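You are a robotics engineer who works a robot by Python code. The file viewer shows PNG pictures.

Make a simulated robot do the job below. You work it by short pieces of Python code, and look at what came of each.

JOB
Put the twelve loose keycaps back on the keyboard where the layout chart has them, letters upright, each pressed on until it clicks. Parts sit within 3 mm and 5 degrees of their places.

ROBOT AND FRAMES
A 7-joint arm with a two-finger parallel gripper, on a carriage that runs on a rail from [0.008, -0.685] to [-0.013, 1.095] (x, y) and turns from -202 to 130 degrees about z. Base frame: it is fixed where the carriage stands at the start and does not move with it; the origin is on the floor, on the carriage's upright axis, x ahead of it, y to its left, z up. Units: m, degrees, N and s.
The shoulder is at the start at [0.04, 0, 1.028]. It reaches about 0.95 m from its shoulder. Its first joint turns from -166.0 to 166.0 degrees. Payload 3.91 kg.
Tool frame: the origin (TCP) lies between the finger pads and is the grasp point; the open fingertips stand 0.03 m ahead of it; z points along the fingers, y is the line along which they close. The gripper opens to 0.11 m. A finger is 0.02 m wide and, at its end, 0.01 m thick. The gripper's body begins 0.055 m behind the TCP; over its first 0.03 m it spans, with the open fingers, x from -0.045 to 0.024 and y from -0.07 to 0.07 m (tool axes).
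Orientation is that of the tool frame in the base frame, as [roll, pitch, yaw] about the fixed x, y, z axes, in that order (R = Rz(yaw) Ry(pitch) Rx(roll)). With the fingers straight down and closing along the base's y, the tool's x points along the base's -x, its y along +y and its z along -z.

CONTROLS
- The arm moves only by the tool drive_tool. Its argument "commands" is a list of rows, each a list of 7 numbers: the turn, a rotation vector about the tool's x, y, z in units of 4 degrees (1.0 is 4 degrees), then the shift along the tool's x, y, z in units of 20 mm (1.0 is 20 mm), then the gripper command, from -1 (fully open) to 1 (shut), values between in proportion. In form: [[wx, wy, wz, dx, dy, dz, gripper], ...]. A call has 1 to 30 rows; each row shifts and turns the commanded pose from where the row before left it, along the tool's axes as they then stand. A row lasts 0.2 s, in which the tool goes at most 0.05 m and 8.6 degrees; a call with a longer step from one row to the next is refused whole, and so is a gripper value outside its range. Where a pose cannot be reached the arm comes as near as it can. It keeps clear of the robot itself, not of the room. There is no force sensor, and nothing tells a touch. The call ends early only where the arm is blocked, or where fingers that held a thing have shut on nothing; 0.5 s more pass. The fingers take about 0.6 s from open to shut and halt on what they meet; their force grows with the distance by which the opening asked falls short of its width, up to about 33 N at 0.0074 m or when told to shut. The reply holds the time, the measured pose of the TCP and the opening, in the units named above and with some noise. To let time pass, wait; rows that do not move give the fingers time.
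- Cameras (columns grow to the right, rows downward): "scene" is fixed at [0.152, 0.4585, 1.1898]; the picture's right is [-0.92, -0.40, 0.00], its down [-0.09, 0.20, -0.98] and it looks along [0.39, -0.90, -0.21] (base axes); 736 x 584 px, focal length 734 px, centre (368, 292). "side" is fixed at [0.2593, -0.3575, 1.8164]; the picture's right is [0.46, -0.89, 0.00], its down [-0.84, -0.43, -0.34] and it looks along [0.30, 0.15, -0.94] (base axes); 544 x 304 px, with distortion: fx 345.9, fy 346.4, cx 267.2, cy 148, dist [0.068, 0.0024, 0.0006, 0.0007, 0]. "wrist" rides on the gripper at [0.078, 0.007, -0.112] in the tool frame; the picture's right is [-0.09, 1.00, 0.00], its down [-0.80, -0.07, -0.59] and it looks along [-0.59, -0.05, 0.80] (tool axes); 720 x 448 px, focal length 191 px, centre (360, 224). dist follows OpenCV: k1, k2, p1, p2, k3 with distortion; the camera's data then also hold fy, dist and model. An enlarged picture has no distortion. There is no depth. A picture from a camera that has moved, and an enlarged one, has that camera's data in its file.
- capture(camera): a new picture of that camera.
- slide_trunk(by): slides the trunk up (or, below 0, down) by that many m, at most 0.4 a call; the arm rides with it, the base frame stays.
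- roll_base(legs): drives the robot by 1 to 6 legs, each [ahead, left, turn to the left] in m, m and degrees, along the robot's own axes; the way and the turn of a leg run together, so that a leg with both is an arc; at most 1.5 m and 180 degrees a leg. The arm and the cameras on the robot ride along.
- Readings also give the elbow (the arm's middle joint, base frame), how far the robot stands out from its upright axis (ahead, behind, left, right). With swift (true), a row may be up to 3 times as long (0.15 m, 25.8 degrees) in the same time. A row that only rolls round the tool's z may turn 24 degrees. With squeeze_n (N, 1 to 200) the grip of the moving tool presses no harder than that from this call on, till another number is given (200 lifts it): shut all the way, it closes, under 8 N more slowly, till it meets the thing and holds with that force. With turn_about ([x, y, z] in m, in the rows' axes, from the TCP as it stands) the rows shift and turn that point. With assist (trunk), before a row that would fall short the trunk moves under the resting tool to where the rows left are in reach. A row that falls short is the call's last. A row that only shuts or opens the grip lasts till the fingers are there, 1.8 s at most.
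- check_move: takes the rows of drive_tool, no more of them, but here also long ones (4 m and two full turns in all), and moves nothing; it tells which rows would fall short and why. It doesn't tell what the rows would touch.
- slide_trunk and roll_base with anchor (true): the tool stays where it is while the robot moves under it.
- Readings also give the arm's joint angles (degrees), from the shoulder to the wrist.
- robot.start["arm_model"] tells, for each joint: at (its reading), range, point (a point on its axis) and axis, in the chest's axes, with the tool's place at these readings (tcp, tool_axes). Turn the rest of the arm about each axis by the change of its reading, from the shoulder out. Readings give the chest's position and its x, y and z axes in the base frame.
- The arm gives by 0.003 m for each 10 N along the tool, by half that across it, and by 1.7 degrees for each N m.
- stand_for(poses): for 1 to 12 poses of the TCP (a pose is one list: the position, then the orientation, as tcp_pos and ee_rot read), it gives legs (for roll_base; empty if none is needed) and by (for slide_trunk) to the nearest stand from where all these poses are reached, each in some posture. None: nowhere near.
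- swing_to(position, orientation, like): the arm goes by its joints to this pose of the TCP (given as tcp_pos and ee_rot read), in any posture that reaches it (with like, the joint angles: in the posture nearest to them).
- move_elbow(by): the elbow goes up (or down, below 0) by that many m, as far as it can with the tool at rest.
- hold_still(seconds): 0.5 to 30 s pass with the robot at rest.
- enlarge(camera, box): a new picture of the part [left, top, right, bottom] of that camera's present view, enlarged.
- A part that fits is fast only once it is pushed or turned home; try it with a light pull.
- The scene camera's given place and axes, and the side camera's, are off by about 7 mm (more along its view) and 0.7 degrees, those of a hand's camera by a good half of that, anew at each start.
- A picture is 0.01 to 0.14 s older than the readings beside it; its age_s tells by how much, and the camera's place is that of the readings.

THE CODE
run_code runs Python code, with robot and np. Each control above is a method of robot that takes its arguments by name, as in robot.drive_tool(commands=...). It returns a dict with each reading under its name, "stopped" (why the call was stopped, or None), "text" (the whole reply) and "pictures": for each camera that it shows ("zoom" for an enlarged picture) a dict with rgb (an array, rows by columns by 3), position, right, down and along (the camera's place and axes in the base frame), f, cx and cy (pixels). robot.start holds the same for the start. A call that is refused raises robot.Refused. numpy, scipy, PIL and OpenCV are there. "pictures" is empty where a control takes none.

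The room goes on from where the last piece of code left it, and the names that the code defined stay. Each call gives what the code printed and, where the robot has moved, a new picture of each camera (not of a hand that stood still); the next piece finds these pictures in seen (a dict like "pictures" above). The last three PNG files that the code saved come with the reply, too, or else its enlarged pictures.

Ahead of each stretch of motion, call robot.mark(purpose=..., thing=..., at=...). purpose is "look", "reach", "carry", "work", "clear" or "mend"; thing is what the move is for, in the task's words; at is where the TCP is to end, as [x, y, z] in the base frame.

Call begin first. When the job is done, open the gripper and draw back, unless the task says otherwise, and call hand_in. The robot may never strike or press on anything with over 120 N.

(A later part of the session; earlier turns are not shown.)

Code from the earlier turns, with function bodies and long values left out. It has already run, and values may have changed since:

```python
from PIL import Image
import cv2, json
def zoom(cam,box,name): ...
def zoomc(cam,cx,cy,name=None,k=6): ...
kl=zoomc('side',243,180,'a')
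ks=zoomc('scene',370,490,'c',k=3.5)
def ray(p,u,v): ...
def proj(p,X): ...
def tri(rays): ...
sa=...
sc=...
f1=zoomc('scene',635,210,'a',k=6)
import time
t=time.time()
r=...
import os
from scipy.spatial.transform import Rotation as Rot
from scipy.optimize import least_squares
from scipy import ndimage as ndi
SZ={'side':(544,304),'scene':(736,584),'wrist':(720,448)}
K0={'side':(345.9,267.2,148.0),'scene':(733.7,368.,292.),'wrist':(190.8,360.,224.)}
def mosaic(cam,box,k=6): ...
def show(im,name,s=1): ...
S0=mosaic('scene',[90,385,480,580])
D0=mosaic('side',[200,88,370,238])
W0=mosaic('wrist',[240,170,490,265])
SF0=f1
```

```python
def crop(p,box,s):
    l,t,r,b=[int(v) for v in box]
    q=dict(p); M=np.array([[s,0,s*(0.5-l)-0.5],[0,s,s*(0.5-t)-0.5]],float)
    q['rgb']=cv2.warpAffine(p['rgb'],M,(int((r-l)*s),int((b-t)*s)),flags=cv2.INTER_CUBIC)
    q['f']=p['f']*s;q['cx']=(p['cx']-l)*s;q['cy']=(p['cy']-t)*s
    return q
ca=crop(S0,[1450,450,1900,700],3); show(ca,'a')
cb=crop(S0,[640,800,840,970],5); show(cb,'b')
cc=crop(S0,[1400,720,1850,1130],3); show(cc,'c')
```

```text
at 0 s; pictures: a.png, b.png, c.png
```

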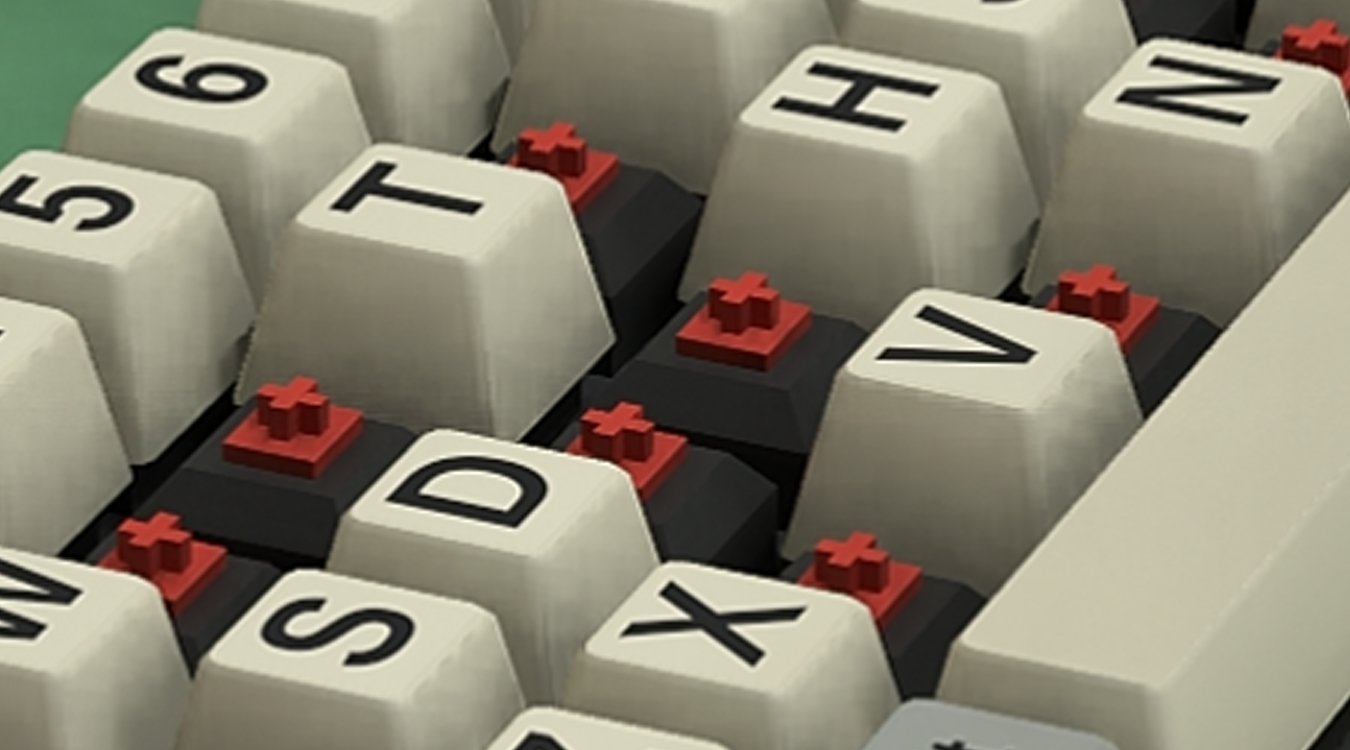

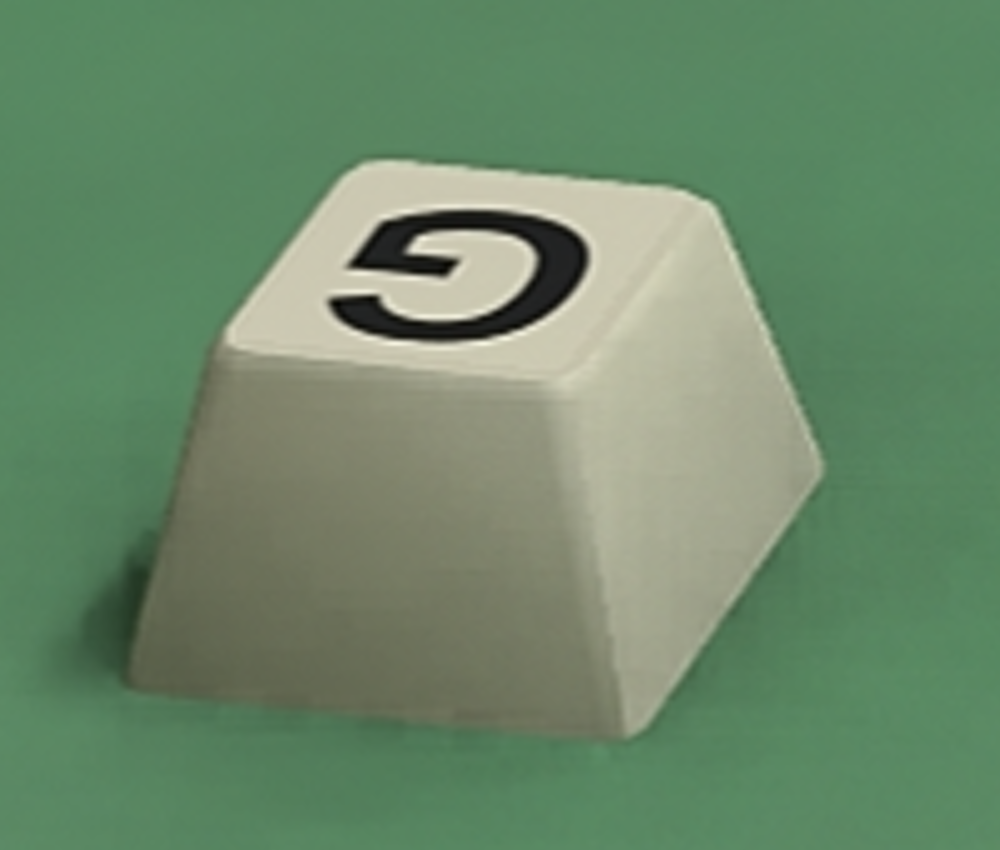

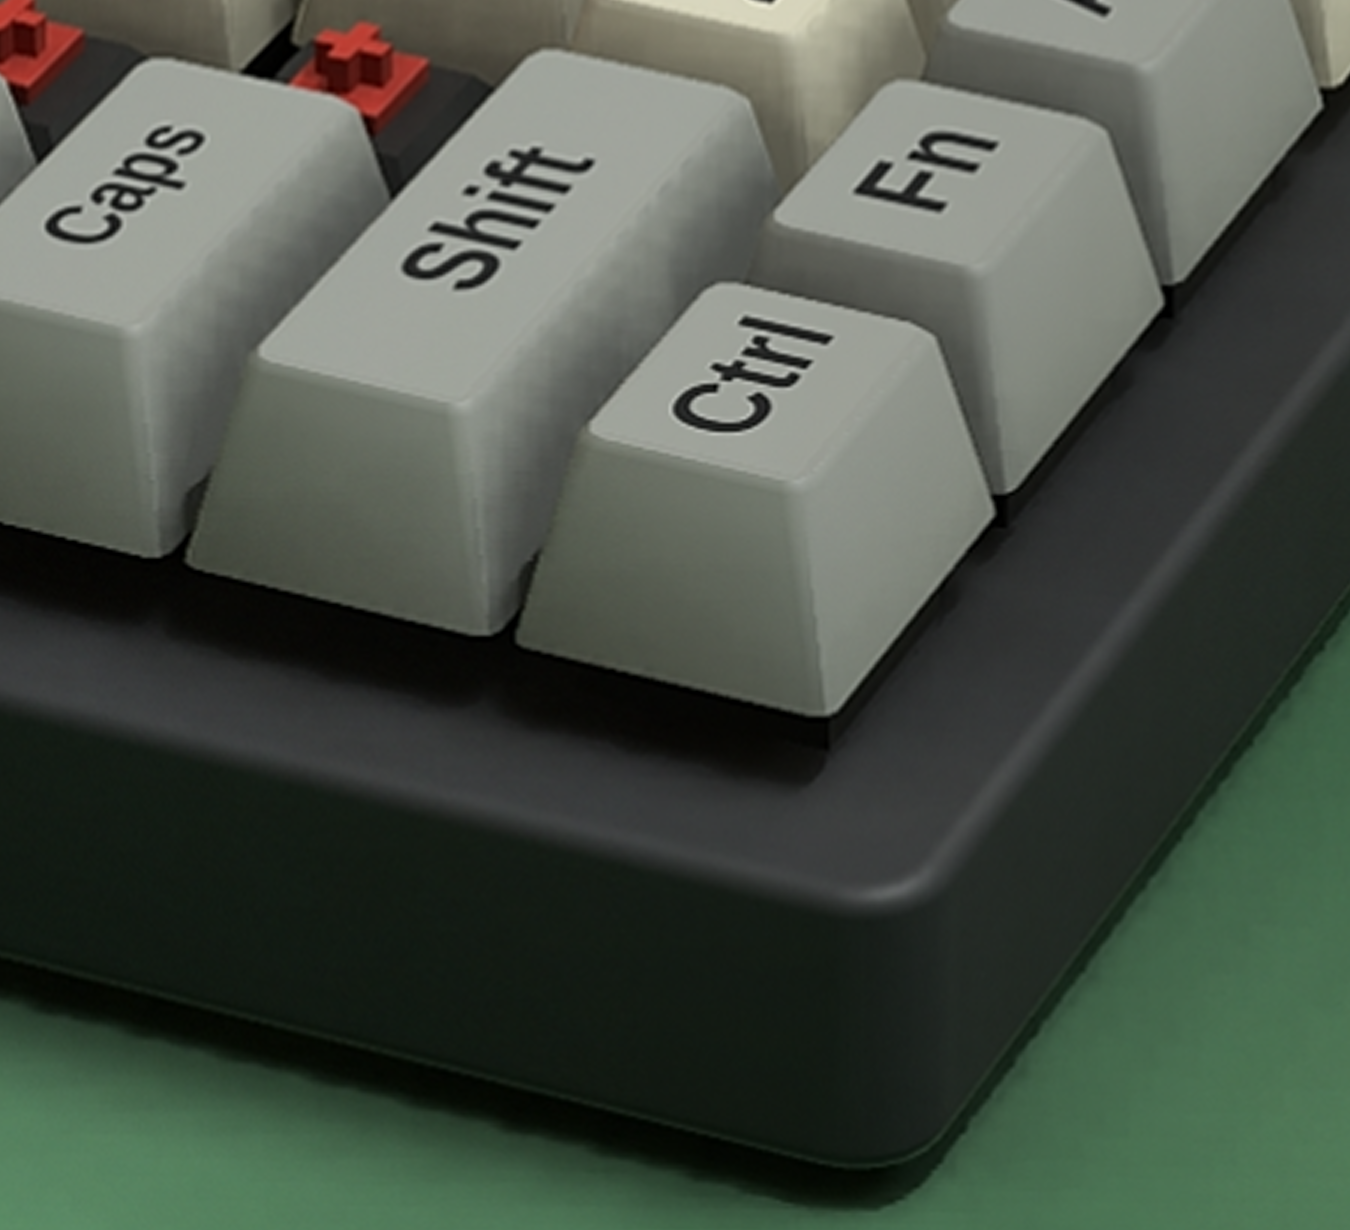

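```python
PITCH=0.01905
rows=[("1234567890-=",1.5),("QWERTYUIOP[]",2.0),("ASDFGHJKL;'",2.25),("ZXCVBNM,.?",2.75)]
KEY={}
for ri,(s,u0) in enumerate(rows):
    for i,ch in enumerate(s): KEY[ch]=np.array([(2-ri),-(u0+i-6.25)])
MISS=list("QERYPAFGKCBM")
def Rc(p): 
    M=np.stack([p['right'],p['down'],p['along']],1); U,_,V=np.linalg.svd(M); return U@V
def withpose(p,R,t):
    q=dict(p);q['position']=np.array(t);q['right'],q['down'],q['along']=R[:,0],R[:,1],R[:,2];return q
def Rz(a): c,s=np.cos(a),np.sin(a); return np.array([[c,-s,0],[s,c,0],[0,0,1.]])
def rv(v): return cv2.Rodrigues(np.array(v,float))[0]
def Rtool(r): return Rot.from_euler('xyz',r['ee_rot'],degrees=True).as_matrix()
st=robot.start
print(repr(st['tcp_pos']),repr(st['ee_rot']),repr(st['joint angles']))
Rt0=Rtool(st); pw=st['pictures']['wrist']
MR=Rt0.T@Rc(pw); Mt=Rt0.T@(pw['position']-np.array(st['tcp_pos'])); print(MR,Mt)
RS,tS=Rc(S0),S0['position'];RD,tD=Rc(D0),D0['position']
sw=dict(P=(939.3,401.8),K=(1017.5,362.3),M=(1042.3,325.5),B=(1133.5,318),Y=(1113.5,388.5),G=(1151.5,351.5),R=(1201.5,381.5),F=(1196.5,348))
def cams(x):
    return (rv(x[0:3])@RS,tS+x[3:6]),(rv(x[6:9])@RD,tD+x[9:12]),(rv(x[12:15])@MR,Mt+x[15:18])
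T0=(Rt0,np.array(st['tcp_pos']))
def res0(x,v=False):
    cS,cD,cW=cams(x); kb=x[18:21];ky=x[21]
    cWw=(T0[0]@cW[0],T0[0]@cW[1]+T0[1])
    P=lambda k: kb+Rz(ky)@np.r_[KEY[k]*PITCH,0]
    r=[]
    for k in sa: r+=list(proj(withpose(kl,*cD),P(k))-np.array(sa[k])/2)+list(proj(withpose(ks,*cS),P(k))-np.array(sc[k])/2)
    for k in sw: r+=list(proj(withpose(W0,*cWw),P(k))-np.array(sw[k]))
    n=len(r)
    for X,uv in [((0.0095,-0.055,0.03),(304,145)),((-0.0095,-0.055,0.03),(346,264)),((0.0095,0.055,0.03),(1142,74)),((-0.0095,0.055,0.03),(1126,202))]:
        r+=list((proj(withpose(W0,*cW),X)-uv)/4)
    for X,uv in [((0.0095,-0.055,0.03),(904,931)),((0,0.060,0.03),(688,1090))]:
        r+=list((proj(withpose(SF0,*cS),T0[0]@np.array(X)+T0[1])-np.array(uv)/2)/4)
    if v: print(np.std(r[:n]),np.array(r[n:]))
    sg=np.r_[[0.009]*3,[0.006]*3,[0.009]*3,[0.006]*3,[0.005]*3,[0.003]*3]
    return np.r_[r,x[:18]/sg]
s=least_squares(res0,np.r_[np.zeros(18),0.448,-0.219,0.8235,0],x_scale=0.001)
x0=s.x;res0(x0,True);print(x0.reshape(-1)[:18].reshape(6,3),x0[18:]);print(np.sqrt(np.diag(np.linalg.inv(s.jac.T@s.jac)))[18:])
def rect(p,c,R,ex,ey,res):
    # image: up = +X of frame, left = +Y
    xs=np.arange(ex[1],ex[0],-res)-res/2; ys=np.arange(ey[1],ey[0],-res)-res/2
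    X,Y=np.meshgrid(xs,ys,indexing='ij')
    P=c+X[...,None]*R[:,0]+Y[...,None]*R[:,1]
    uv=(proj(p,P)-0.5).astype(np.float32)
    return cv2.remap(p['rgb'],uv[...,0],uv[...,1],cv2.INTER_CUBIC),X,Y
cS,cD,cW=cams(x0);cWw=(T0[0]@cW[0],T0[0]@cW[1]+T0[1])
ims=[]
for p in (withpose(S0,*cS),withpose(D0,*cD),withpose(W0,*cWw)):
    im,X,Y=rect(p,x0[18:21]+[0,0,0.005],Rz(x0[21]),(-0.05,0.05),(-0.17,0.125),0.0002)
    im=im.copy()
    for k in KEY:
        a=KEY[k]*PITCH; cv2.circle(im,(int((0.125-a[1])/0.0002),int((0.05-a[0])/0.0002)),3,(0,100,255),-1)
    ims.append(im)
show(np.vstack(ims),'a')
```

```text
[0.2118, -0.3898, 1.106] [-179.9, -0.1, -180.0] [69.4, 5.7, 3.4, 104.8, -0.4, 69.6, -65.9]
[[-0.0894 -0.7995 -0.594 ]
 [ 0.996  -0.0729 -0.0517]
 [-0.002  -0.5963  0.8028]] [ 0.0784  0.0081 -0.1119]
0.3881213919893736 [ 0.6016  0.161   0.1971 -0.0644 -0.2796  0.0531 -0.6458 -0.1371 -0.0788 -0.1928  0.3778 -0.0324]
[[-0.0085 -0.0013  0.0119]
 [-0.0001 -0.0031 -0.0001]
 [-0.0049  0.0009 -0.0049]
 [ 0.0004 -0.0016 -0.0031]
 [-0.0034  0.0006  0.0013]
 [-0.0021 -0.0022  0.0044]] [ 0.4522 -0.2257  0.8271  0.007 ]
[0.0013 0.0014 0.0013 0.0036]
at 0 s; pictures: a.png
```

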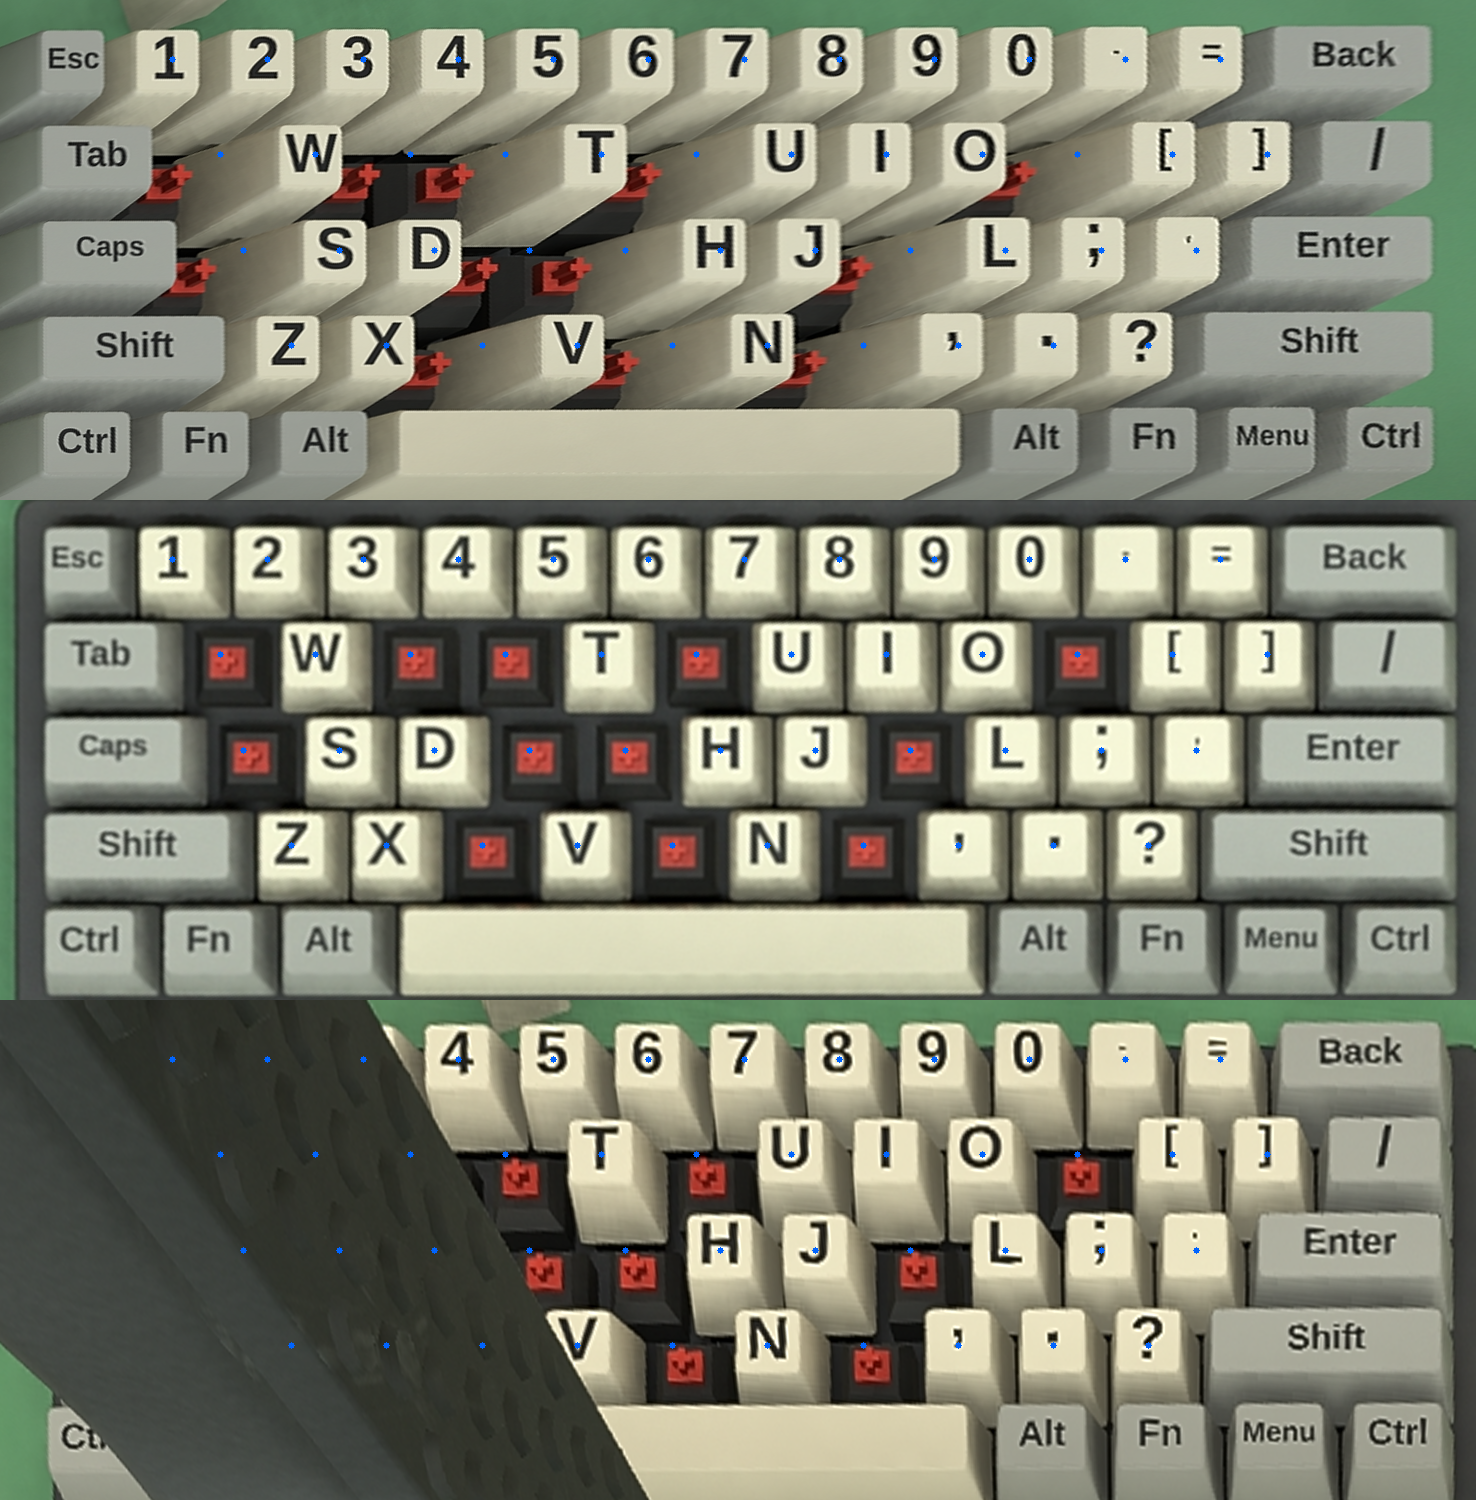

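```python
def lum(im): return im.astype(np.float32)@np.array([0.3,0.55,0.15],np.float32)
def letter(p,c,R,half=0.0075,res=0.0001):
    # centre of the dark glyph on a light key top, as a pixel of p; also its area
    im,X,Y=rect(p,c,R,(-half,half),(-half,half),res)
    g=lum(im); cen=(abs(X)<0.005)&(abs(Y)<0.005)
    hi=np.percentile(g[cen],75);lo=np.percentile(g[cen],3)
    if hi<70 or hi-lo<0.45*hi: return None
    th=(hi+lo)/2
    lab,n=ndi.label(g<th)
    edge=set(np.unique(np.r_[lab[0],lab[-1],lab[:,0],lab[:,-1]]))
    best=None
    for i in range(1,n+1):
        if i in edge: continue
        m=lab==i
        if best is None or m.sum()>best.sum(): best=m
    if best is None or best.sum()*res*res<7e-6: return None
    if np.ptp(X[best])>0.0105 or np.ptp(Y[best])>0.0115: return None
    m=ndi.binary_dilation(best,iterations=2)
    w=np.clip((th-g)/(0.3*(hi-lo))+0.5,0,1)*m
    o=np.array([(w*X).sum(),(w*Y).sum(),0])/w.sum()
    return proj(p,c+R@o),o,w.sum()*res*res*1e6
FIX=list("1234567890WTUIOSDHJLZXVN")
pS,pD,pW=withpose(S0,*cS),withpose(D0,*cD),withpose(W0,*cWw)
LO={}
for nm,p in (('S',pS),('D',pD),('W',pW)):
    LO[nm]={}
    for k in FIX:
        o=letter(p,x0[18:21]+[0,0,0.0048]+Rz(x0[21])@np.r_[KEY[k]*PITCH,0],Rz(x0[21]))
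        if o: LO[nm][k]=o
for k in FIX: print(k,*[ (LO[n][k][1][:2]*1000).round(2).tolist()+[round(float(LO[n][k][2]),1)] if k in LO[n] else None for n in 'SDW'])
def onz(p,uv,z):
    o,d=ray(p,*uv);return o+d*(z-o[2])/d[2]
cd=dict(P=(563,122),K=(822,243),F=(977,345),G=(304,431),Q=(650,441),E=(1009,565),M=(517,628),B=(645,658),A=(847,726),Y=(997,808),R=(1155,702),C=(1370,841))
cs=dict(P=(112,464),K=(389,304),F=(561,226),G=(549,640),Q=(638,399),E=(846,211),M=(891,475),B=(941,395),A=(1038,287),Y=(1136,216),R=(1013,148),C=(1164,68))
cap0={};ims=[]
for k in MISS:
    X,e=tri([ray(pD,*np.array(cd[k])/1.5),ray(pS,*np.array(cs[k])/0.75)]);cap0[k]=X;print(k,X,np.array(e))
    ims.append(rect(pD,X,np.eye(3),(-0.016,0.016),(-0.016,0.016),0.0001)[0][:320,:320])
show(np.vstack([np.hstack(ims[i:i+4]) for i in (0,4,8)]),'a')
```

```text
1 [0.07, 0.48, 20.4] [0.09, 0.06, 18.9] None
2 [0.35, 0.54, 24.7] [0.29, 0.07, 22.5] None
3 [0.58, 0.29, 23.9] [0.45, -0.27, 21.9] None
4 [0.58, 0.28, 24.4] [0.41, -0.35, 23.1] [1.39, 0.0, 23.0]
5 [0.85, 0.73, 26.1] [0.62, 0.07, 24.4] [1.65, 0.44, 24.7]
6 [0.73, 0.9, 26.3] [0.38, 0.15, 24.7] [1.46, 0.53, 25.1]
7 [1.89, 0.75, 18.2] [1.53, -0.14, 17.0] [2.64, 0.27, 17.4]
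8 [0.94, 0.95, 27.1] [0.52, 0.02, 26.3] [1.73, 0.44, 26.4]
9 [1.13, 0.95, 26.1] [0.65, -0.11, 25.0] [1.93, 0.37, 25.7]
0 [1.12, 1.14, 24.5] [0.63, -0.07, 23.8] [1.82, 0.49, 24.5]
W [0.63, 0.46, 36.2] [0.53, 0.08, 34.2] None
T [1.98, 0.64, 20.9] [1.7, 0.03, 19.8] [2.7, 0.29, 20.6]
U [0.66, 0.81, 27.9] [0.28, 0.01, 27.2] [1.41, 0.35, 28.4]
I [0.96, 0.88, 13.0] [0.53, -0.07, 13.0] [1.74, 0.33, 13.3]
O [1.05, 1.01, 30.6] [0.59, -0.11, 29.9] [1.72, 0.38, 30.8]
S [0.45, 0.35, 28.6] [0.39, 0.01, 26.0] None
D [0.58, 0.68, 34.7] [0.47, 0.27, 32.4] None
H [0.83, 0.63, 32.2] [0.5, -0.06, 30.6] [1.63, 0.14, 31.5]
J [0.57, 0.06, 19.5] [0.24, -0.77, 18.9] [1.32, -0.48, 19.4]
L [-0.07, 2.01, 18.9] [-0.47, 1.01, 18.6] [0.73, 1.4, 18.8]
Z [0.29, 0.27, 26.7] [0.3, 0.02, 24.2] None
X [0.48, 0.27, 27.0] [0.4, -0.04, 25.5] None
V [0.96, 0.4, 24.2] [0.72, -0.1, 22.8] [1.71, 0.04, 23.7]
N [0.8, 0.57, 33.5] [0.47, -0.11, 33.1] [1.62, 0.07, 33.2]
Q [ 0.6191 -0.1981  0.8088] [0.0001 0.0001]
E [ 0.6349 -0.3276  0.8083] [0.0003 0.0003]
R [ 0.6132 -0.3915  0.8083] [0.0007 0.0007]
Y [ 0.5553 -0.3595  0.8084] [0.0005 0.0005]
P [ 0.7156 -0.1145  0.8086] [0.0006 0.0006]
A [ 0.558  -0.3029  0.8085] [0.0003 0.0003]
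F [ 0.7043 -0.2836  0.8082] [0.0004 0.0004]
G [ 0.5678 -0.0897  0.8091] [0. 0.]
K [ 0.7144 -0.2184  0.8087] [0.0002 0.0002]
C [ 0.6015 -0.4744  0.8084] [0.0007 0.0007]
B [ 0.5484 -0.2318  0.8091] [0.0005 0.0005]
M [ 0.538  -0.1885  0.8092] [0.0003 0.0003]
at 0 s; pictures: a.png
```

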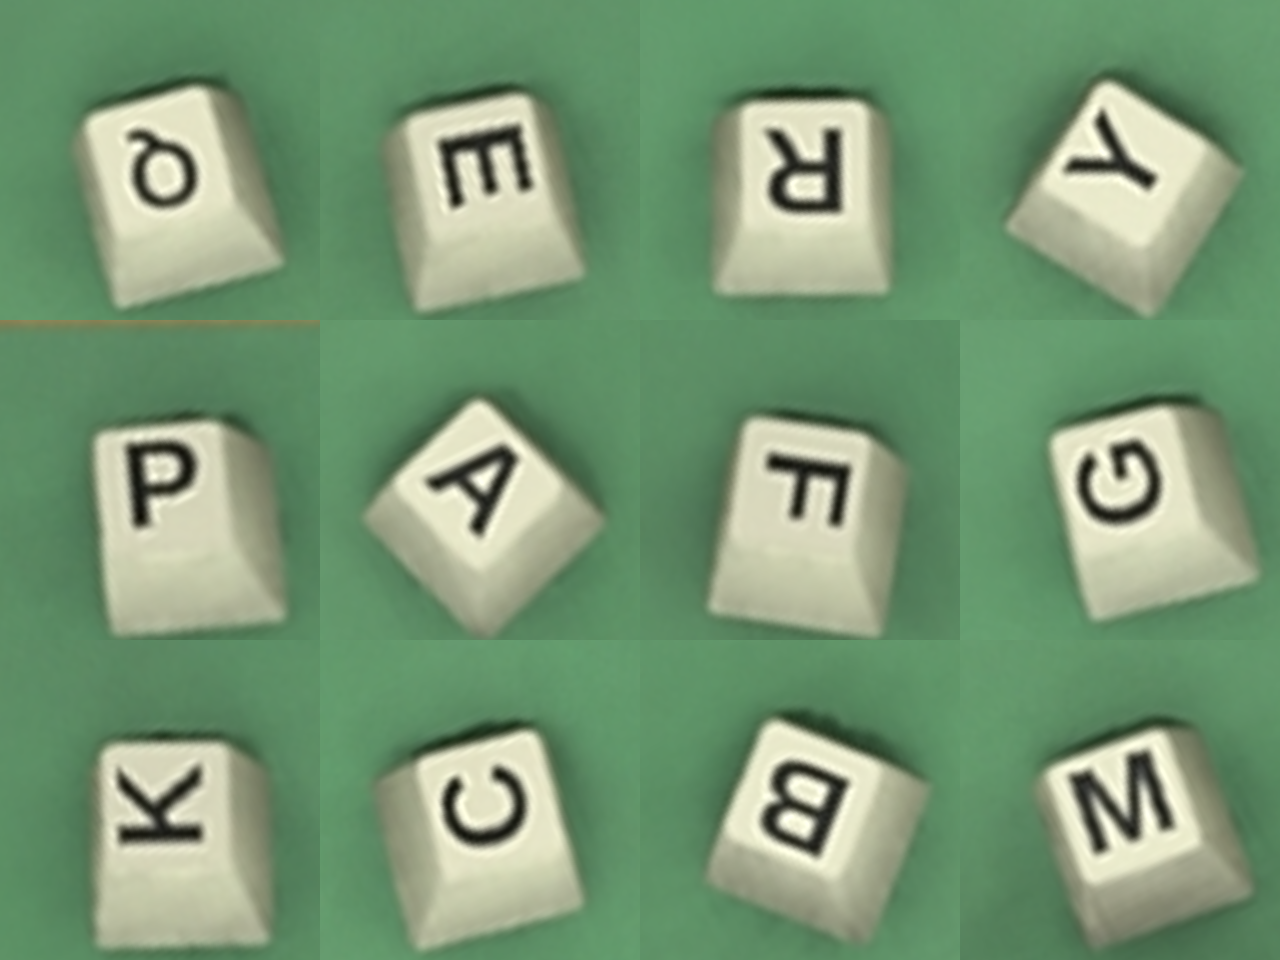

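```python
yaw0=dict(Q=195,E=-78,R=180,Y=58,P=4,A=-46,F=-99,G=105,K=91,C=105,B=157,M=20)
SA=mosaic('scene',[0,0,736,330],k=2); show(SA,'a')
DA=mosaic('side',[0,0,544,304],k=3); show(DA,'b')
SB=mosaic('scene',[570,0,736,260],k=5); show(SB,'c')
```

```text
at 0 s; pictures: a.png, b.png, c.png
```

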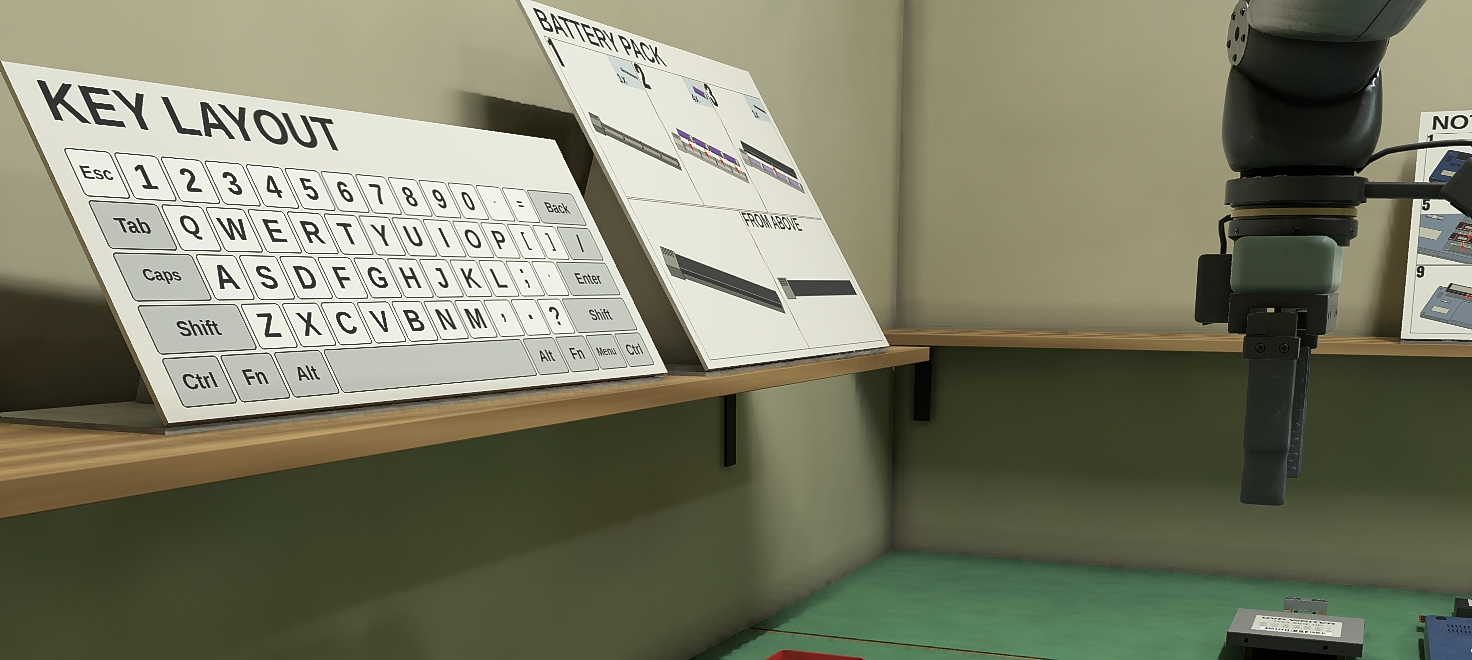

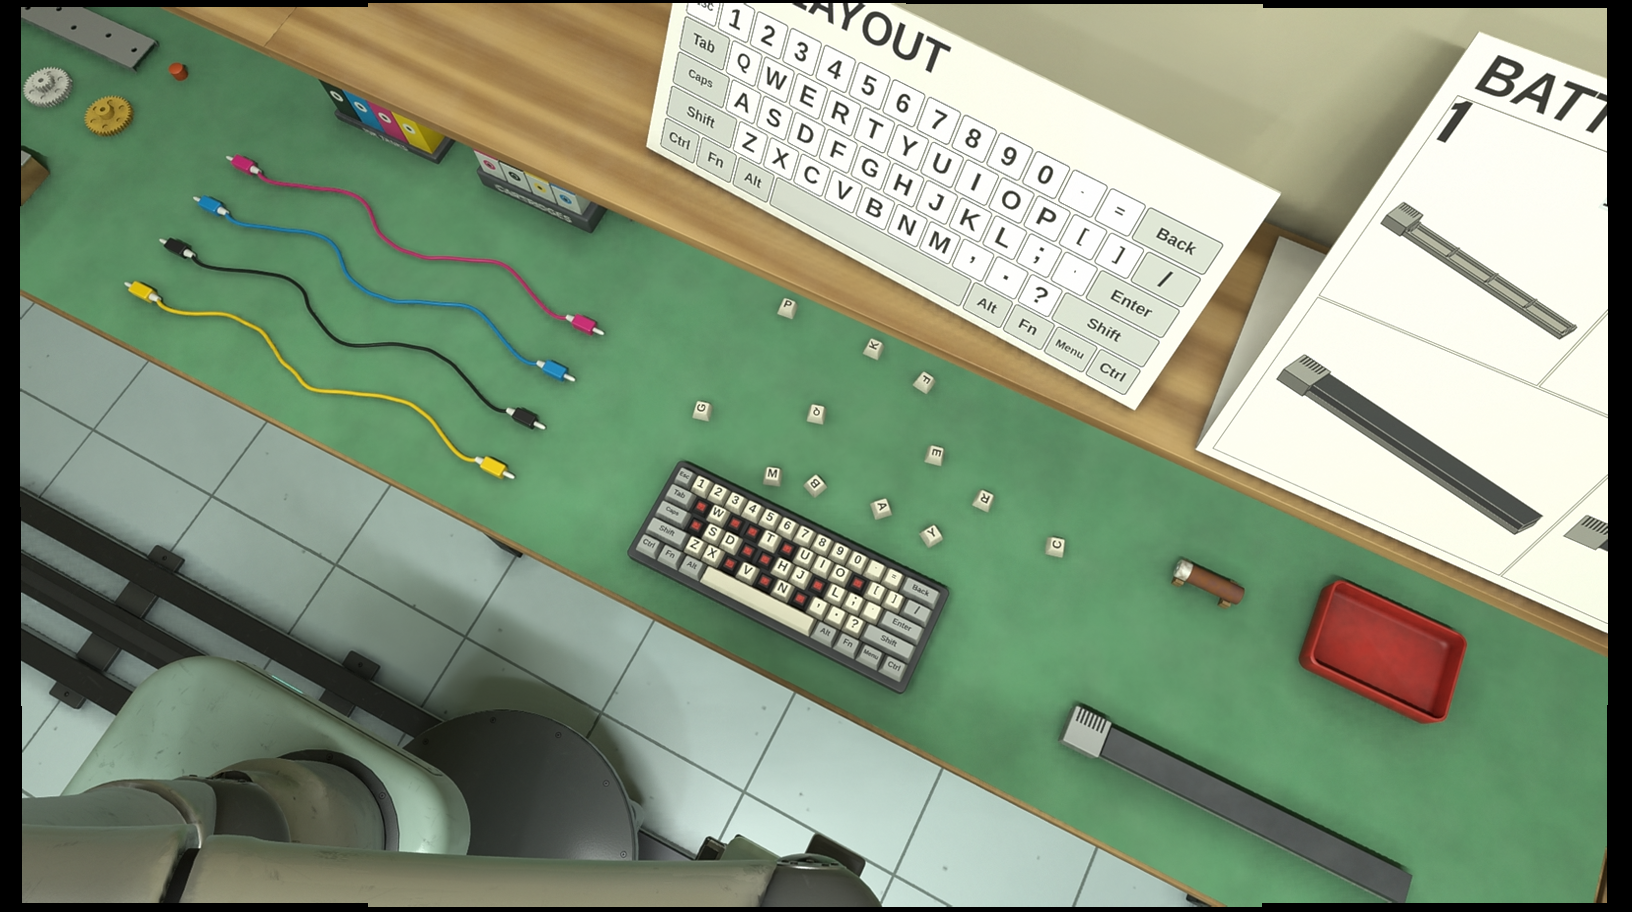

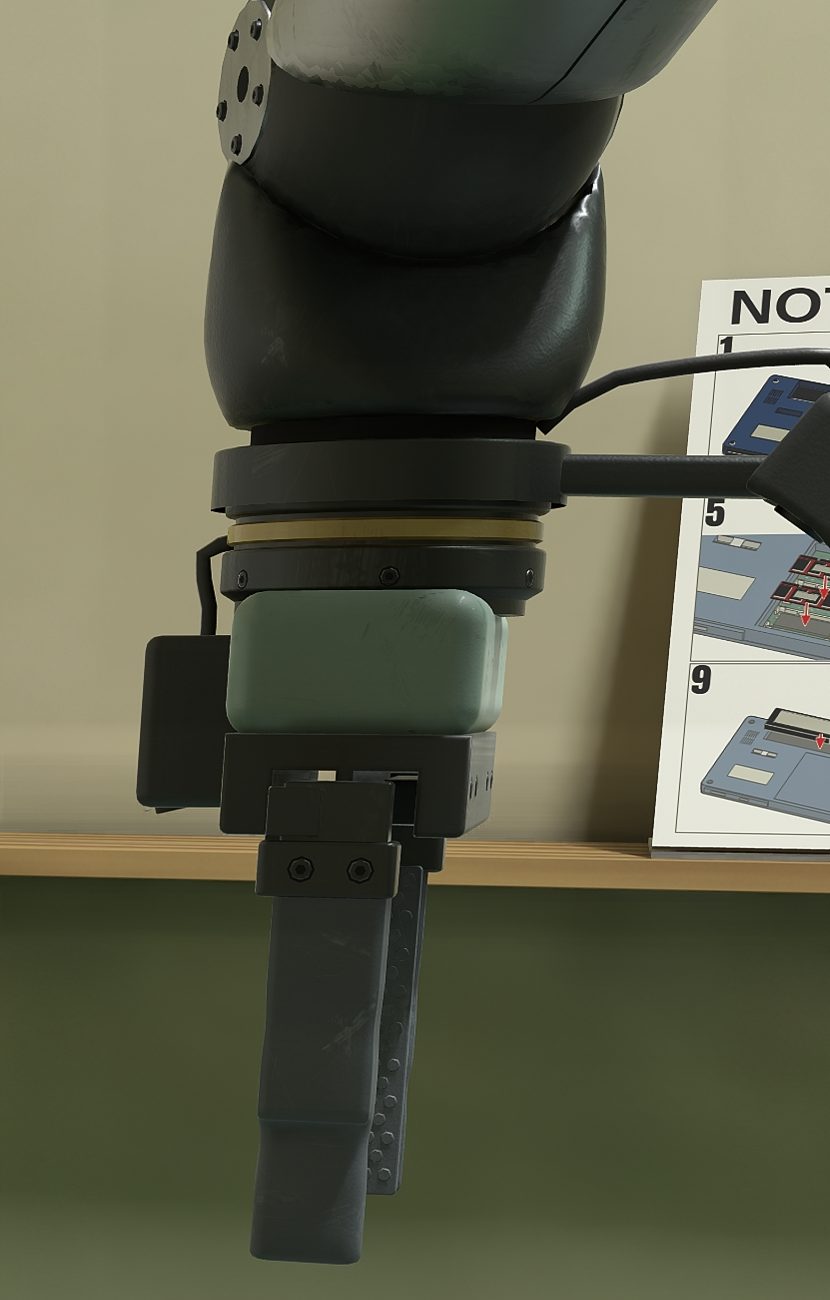

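```python
pSA,pDA=withpose(SA,*cS),withpose(DA,*cD)
for a,b in [((168,422),(647,147)),((667,373),(1135,408)),((708,368),(1197,447)),((556,141),(1281,194))]:
    print(tri([ray(pSA,*a),ray(pDA,*b)]))
def plane(p,a,b):
    o,d1=ray(p,*a);_,d2=ray(p,*b);n=np.cross(d1,d2);return n/np.linalg.norm(n),o
def hit(pl,r): n,o=pl;o2,d=r;return o2+d*((o-o2)@n)/(d@n)
lo=plane(pSA,(0,518),(928,361)); up=plane(pSA,(0,481),(928,347))
for uv in [(395,0),(1523,505)]: print('lower',hit(lo,ray(pD,*np.array(uv)/1.5)))
for uv in [(440,0),(1523,480)]: print('upper',hit(up,ray(pD,*np.array(uv)/1.5)))
pS00=withpose(st['pictures']['scene'],*cS)
print('wall',onz(pS00,(0,515),0.797),onz(pS00,(375,315),0.797))
print('table edge',onz(pS00,(425,583),0.797),onz(pS00,(571,338),0.797))
pSB=withpose(SB,*cS)
for uv in [(205,300),(605,250),(243,80),(212,480),(565,480),(750,480),(829,395),(829,352),(137,800),(145,637),(305,1262)]:
    print(uv,hit((np.array([0,1.,0]),T0[1]),ray(pSB,*uv))-T0[1])
zz=zoomc('side',262,280,'a',k=5)
```

```text
(array([ 0.6441, -0.0304,  1.1257]), [np.float64(0.0007801989504867094), np.float64(0.0007801989504867434)])
(array([ 0.6123, -0.4501,  1.124 ]), [np.float64(0.0002505735543641797), np.float64(0.0002505735543644354)])
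(array([ 0.6043, -0.4994,  1.1249]), [np.float64(0.0005086872388738269), np.float64(0.0005086872388738225)])
(array([ 0.7012, -0.458 ,  1.2805]), [np.float64(0.00025851499583058883), np.float64(0.00025851499583049066)])
lower [ 0.5914 -0.1329  1.1065]
lower [ 0.5945 -0.4417  1.1056]
upper [ 0.5903 -0.1472  1.1197]
upper [ 0.594  -0.4378  1.1191]
wall [ 0.8005 -0.0344  0.797 ] [ 0.8012 -1.0233  0.797 ]
table edge [ 0.3484 -0.1069  0.797 ] [ 0.3651 -1.0099  0.797 ]
(205, 300) [0.0395 0.     0.1649]
(605, 250) [-0.0378  0.      0.1716]
(243, 80) [0.0348 0.     0.2087]
(212, 480) [0.0356 0.     0.1279]
(565, 480) [-0.0341  0.      0.1265]
(750, 480) [-0.0686  0.      0.1258]
(829, 395) [-0.0815  0.      0.142 ]
(829, 352) [-0.0807  0.      0.1503]
(137, 800) [0.0467 0.     0.0605]
(145, 637) [0.0472 0.     0.0952]
(305, 1262) [ 0.0047  0.     -0.0388]
Traceback (most recent call last):
  File "code10", line 17, in <module>
    zz=zoomc('side',262,280,'a',k=5)
  File "code2", line 6, in zoomc
    r=robot.enlarge(camera=cam,box=box)
Refused: 310 is not a number from 0 to 304
at 0 s; pictures: none, as the robot has not moved
```

```python
def ring(w,r,z,dx=0,n=5):
    P=[]
    for q,(sx,sy) in enumerate([(1,1),(-1,1),(-1,-1),(1,-1)]):
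        a=q*np.pi/2+np.linspace(0,np.pi/2,n)
        P.append(np.stack([sx*(w-r)+r*np.cos(a)+dx,sy*(w-r)+r*np.sin(a),np.full(n,z)],1))
    return np.vstack(P)
def capmodel(sh):   # origin: centre of the top face; sh=(wb,wt,h,rb,rt)
    wb,wt,h,rb,rt=sh
    return np.vstack([ring(wb,rb,-h),ring(wt,rt,-0.0004),ring(wt-0.0004,max(rt-0.0004,1e-4),0)])
def hull(uv):
    i=cv2.convexHull(uv.astype(np.float32),returnPoints=False).ravel();H=uv[i]
    E=np.roll(H,-1,0)-H;L=np.linalg.norm(E,axis=1);ok=L>1e-6
    H,E,L=H[ok],E[ok],L[ok]
    N=np.stack([E[:,1],-E[:,0]],1)/L[:,None]
    if ((H-H.mean(0))*N).sum()<0:N=-N
    return H,E,L,N
def sdist(uv,pts):
    H,E,L,N=hull(uv);return (pts@N.T-(H*N).sum(1)).max(1)
def edges(p,uv,rng,step=3,ming=4):
    H,E,L,N=hull(uv);cum=np.r_[0,np.cumsum(L)]
    ss=np.arange(0,cum[-1],step);i=np.searchsorted(cum,ss,side='right')-1
    P=H[i]+E[i]*((ss-cum[i])/L[i])[:,None];n=N[i];tg=E[i]/L[i][:,None]
    ts=np.arange(-rng,rng+0.01,0.25)
    ch=p['rgb'][...,0].astype(np.float32)
    prof=0
    for a in (-1,0,1):
        Q=(P[:,None]+n[:,None]*ts[None,:,None]+a*tg[:,None]-0.5).astype(np.float32)
        prof=prof+cv2.remap(ch,Q[...,0],Q[...,1],cv2.INTER_CUBIC)/3
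    g=-ndi.gaussian_filter1d(prof,3,axis=1,order=1,mode='nearest')*4
    j=g.argmax(1);ok=(j>1)&(j<len(ts)-2)&(g.max(1)>ming)
    hh,ww=ch.shape; ok&=(P[:,0]>rng+3)&(P[:,1]>rng+3)&(P[:,0]<ww-rng-3)&(P[:,1]<hh-rng-3)
    return (P+n*ts[j][:,None])[ok]
def blobpts(p,X):
    im=cv2.GaussianBlur(p['rgb'].astype(np.float32),(0,0),0.7)
    m=ndi.binary_fill_holes((im[...,0]>0.83*im[...,1])&(im[...,0]>70))
    lab,n=ndi.label(m);u,v=proj(p,X).astype(int)
    c=cv2.findContours((lab==lab[v,u]).astype(np.uint8),cv2.RETR_EXTERNAL,cv2.CHAIN_APPROX_NONE)[0][0][:,0]+0.5
    return c[::3]
SH=np.array([0.009,0.0062,0.0115,0.0006,0.0012])
CAP={};EO={}
for k in MISS:
    obs=[(p,blobpts(p,cap0[k])) for p in (pS,pD)]
    f=lambda y:np.concatenate([sdist(proj(p,capmodel(SH)@Rz(y[3]).T+y[:3]),e) for p,e in obs])
    s=least_squares(f,np.r_[cap0[k],np.radians(yaw0[k])],x_scale=[.001]*3+[.1],loss='soft_l1');CAP[k]=s.x
    print(k,s.x[:3],np.degrees(s.x[3]).round(1),s.fun.std().round(2))
# shape fit
for it in range(2):
    EO={k:[(p,edges(p,proj(p,capmodel(SH)@Rz(CAP[k][3]).T+CAP[k][:3]),r,st_)) for p,r,st_ in ((pS,4,3),(pD,2.5,2))] for k in MISS}
    def f(y):
        M=capmodel(y[:5]);return np.concatenate([sdist(proj(p,M@Rz(y[5+6*i+3]).T+y[5+6*i:8+6*i])+(j==1)*y[9+6*i:11+6*i]*1000,e) for i,k in enumerate(MISS) for j,(p,e) in enumerate(EO[k])]+[y[5:].reshape(-1,6)[:,4:].ravel()*1000])
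    s=least_squares(f,np.r_[SH,np.concatenate([np.r_[CAP[k],0,0] for k in MISS])],x_scale='jac',loss='soft_l1',f_scale=0.4,max_nfev=20)
    SH=s.x[:5]
    for i,k in enumerate(MISS):CAP[k]=s.x[5+6*i:9+6*i]
    print(SH*1000,s.fun.std())
for k in MISS: print(k,CAP[k][:3],np.degrees(CAP[k][3]).round(1))
def overlay(p,P,e=None,half=70,s=2.5):
    c=proj(p,P.mean(0));q=crop(p,[c[0]-half,c[1]-half,int(c[0]-half)+2*half,int(c[1]-half)+2*half],s);im=q['rgb'].copy()
    H=hull(proj(q,P))[0];cv2.polylines(im,[((H-0.5)*16).astype(np.int32)],True,(255,0,255),1,cv2.LINE_AA,4)
    if e is not None:
        for u in (e-[p['cx'],p['cy']])*s+[q['cx'],q['cy']]: cv2.circle(im,(int(u[0]),int(u[1])),1,(0,80,255),-1)
    return im
ims=[overlay(pS,capmodel(SH)@Rz(CAP[k][3]).T+CAP[k][:3]) for k in MISS]
show(np.vstack([np.hstack(ims[i:i+4]) for i in (0,4,8)]),'a')
```

```text
Q [ 0.6196 -0.1979  0.8091] 194.7 0.8
E [ 0.6351 -0.3272  0.8088] -78.7 0.89
R [ 0.6139 -0.3919  0.8086] 180.4 1.03
Y [ 0.5556 -0.3598  0.8088] 56.5 1.3
P [ 0.7152 -0.1145  0.809 ] 5.2 0.79
A [ 0.5577 -0.3026  0.8091] -47.0 3.27
F [ 0.7043 -0.2834  0.8087] -100.2 0.91
G [ 0.5679 -0.0901  0.8092] 103.5 0.79
K [ 0.7147 -0.2187  0.8088] 90.8 0.81
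C [ 0.6026 -0.4751  0.8084] 104.0 1.24
B [ 0.549  -0.232   0.8092] 157.1 1.16
M [ 0.4811 -0.2174  0.8177] -177.7 154.21
[ 8.8834  6.6609 11.1839  0.5587  1.7278] 0.5288111043250918
[ 8.8916  6.6864 11.1576  0.6179  1.7842] 0.5405107699147461
Q [ 0.6193 -0.1977  0.8088] 194.8
E [ 0.635  -0.327   0.8084] -78.5
R [ 0.6138 -0.3917  0.8083] 180.5
Y [ 0.5557 -0.3596  0.8084] 57.7
P [ 0.7148 -0.1141  0.8088] 5.2
A [ 0.558  -0.3023  0.8087] -44.3
F [ 0.7043 -0.2832  0.8083] -99.0
G [ 0.5677 -0.09    0.8089] 103.7
K [ 0.7146 -0.2186  0.8084] 91.2
C [ 0.6025 -0.475   0.808 ] 104.7
B [ 0.549  -0.2321  0.8087] 158.0
M [ 0.4819 -0.2182  0.8167] -173.2
at 0 s; pictures: a.png
```

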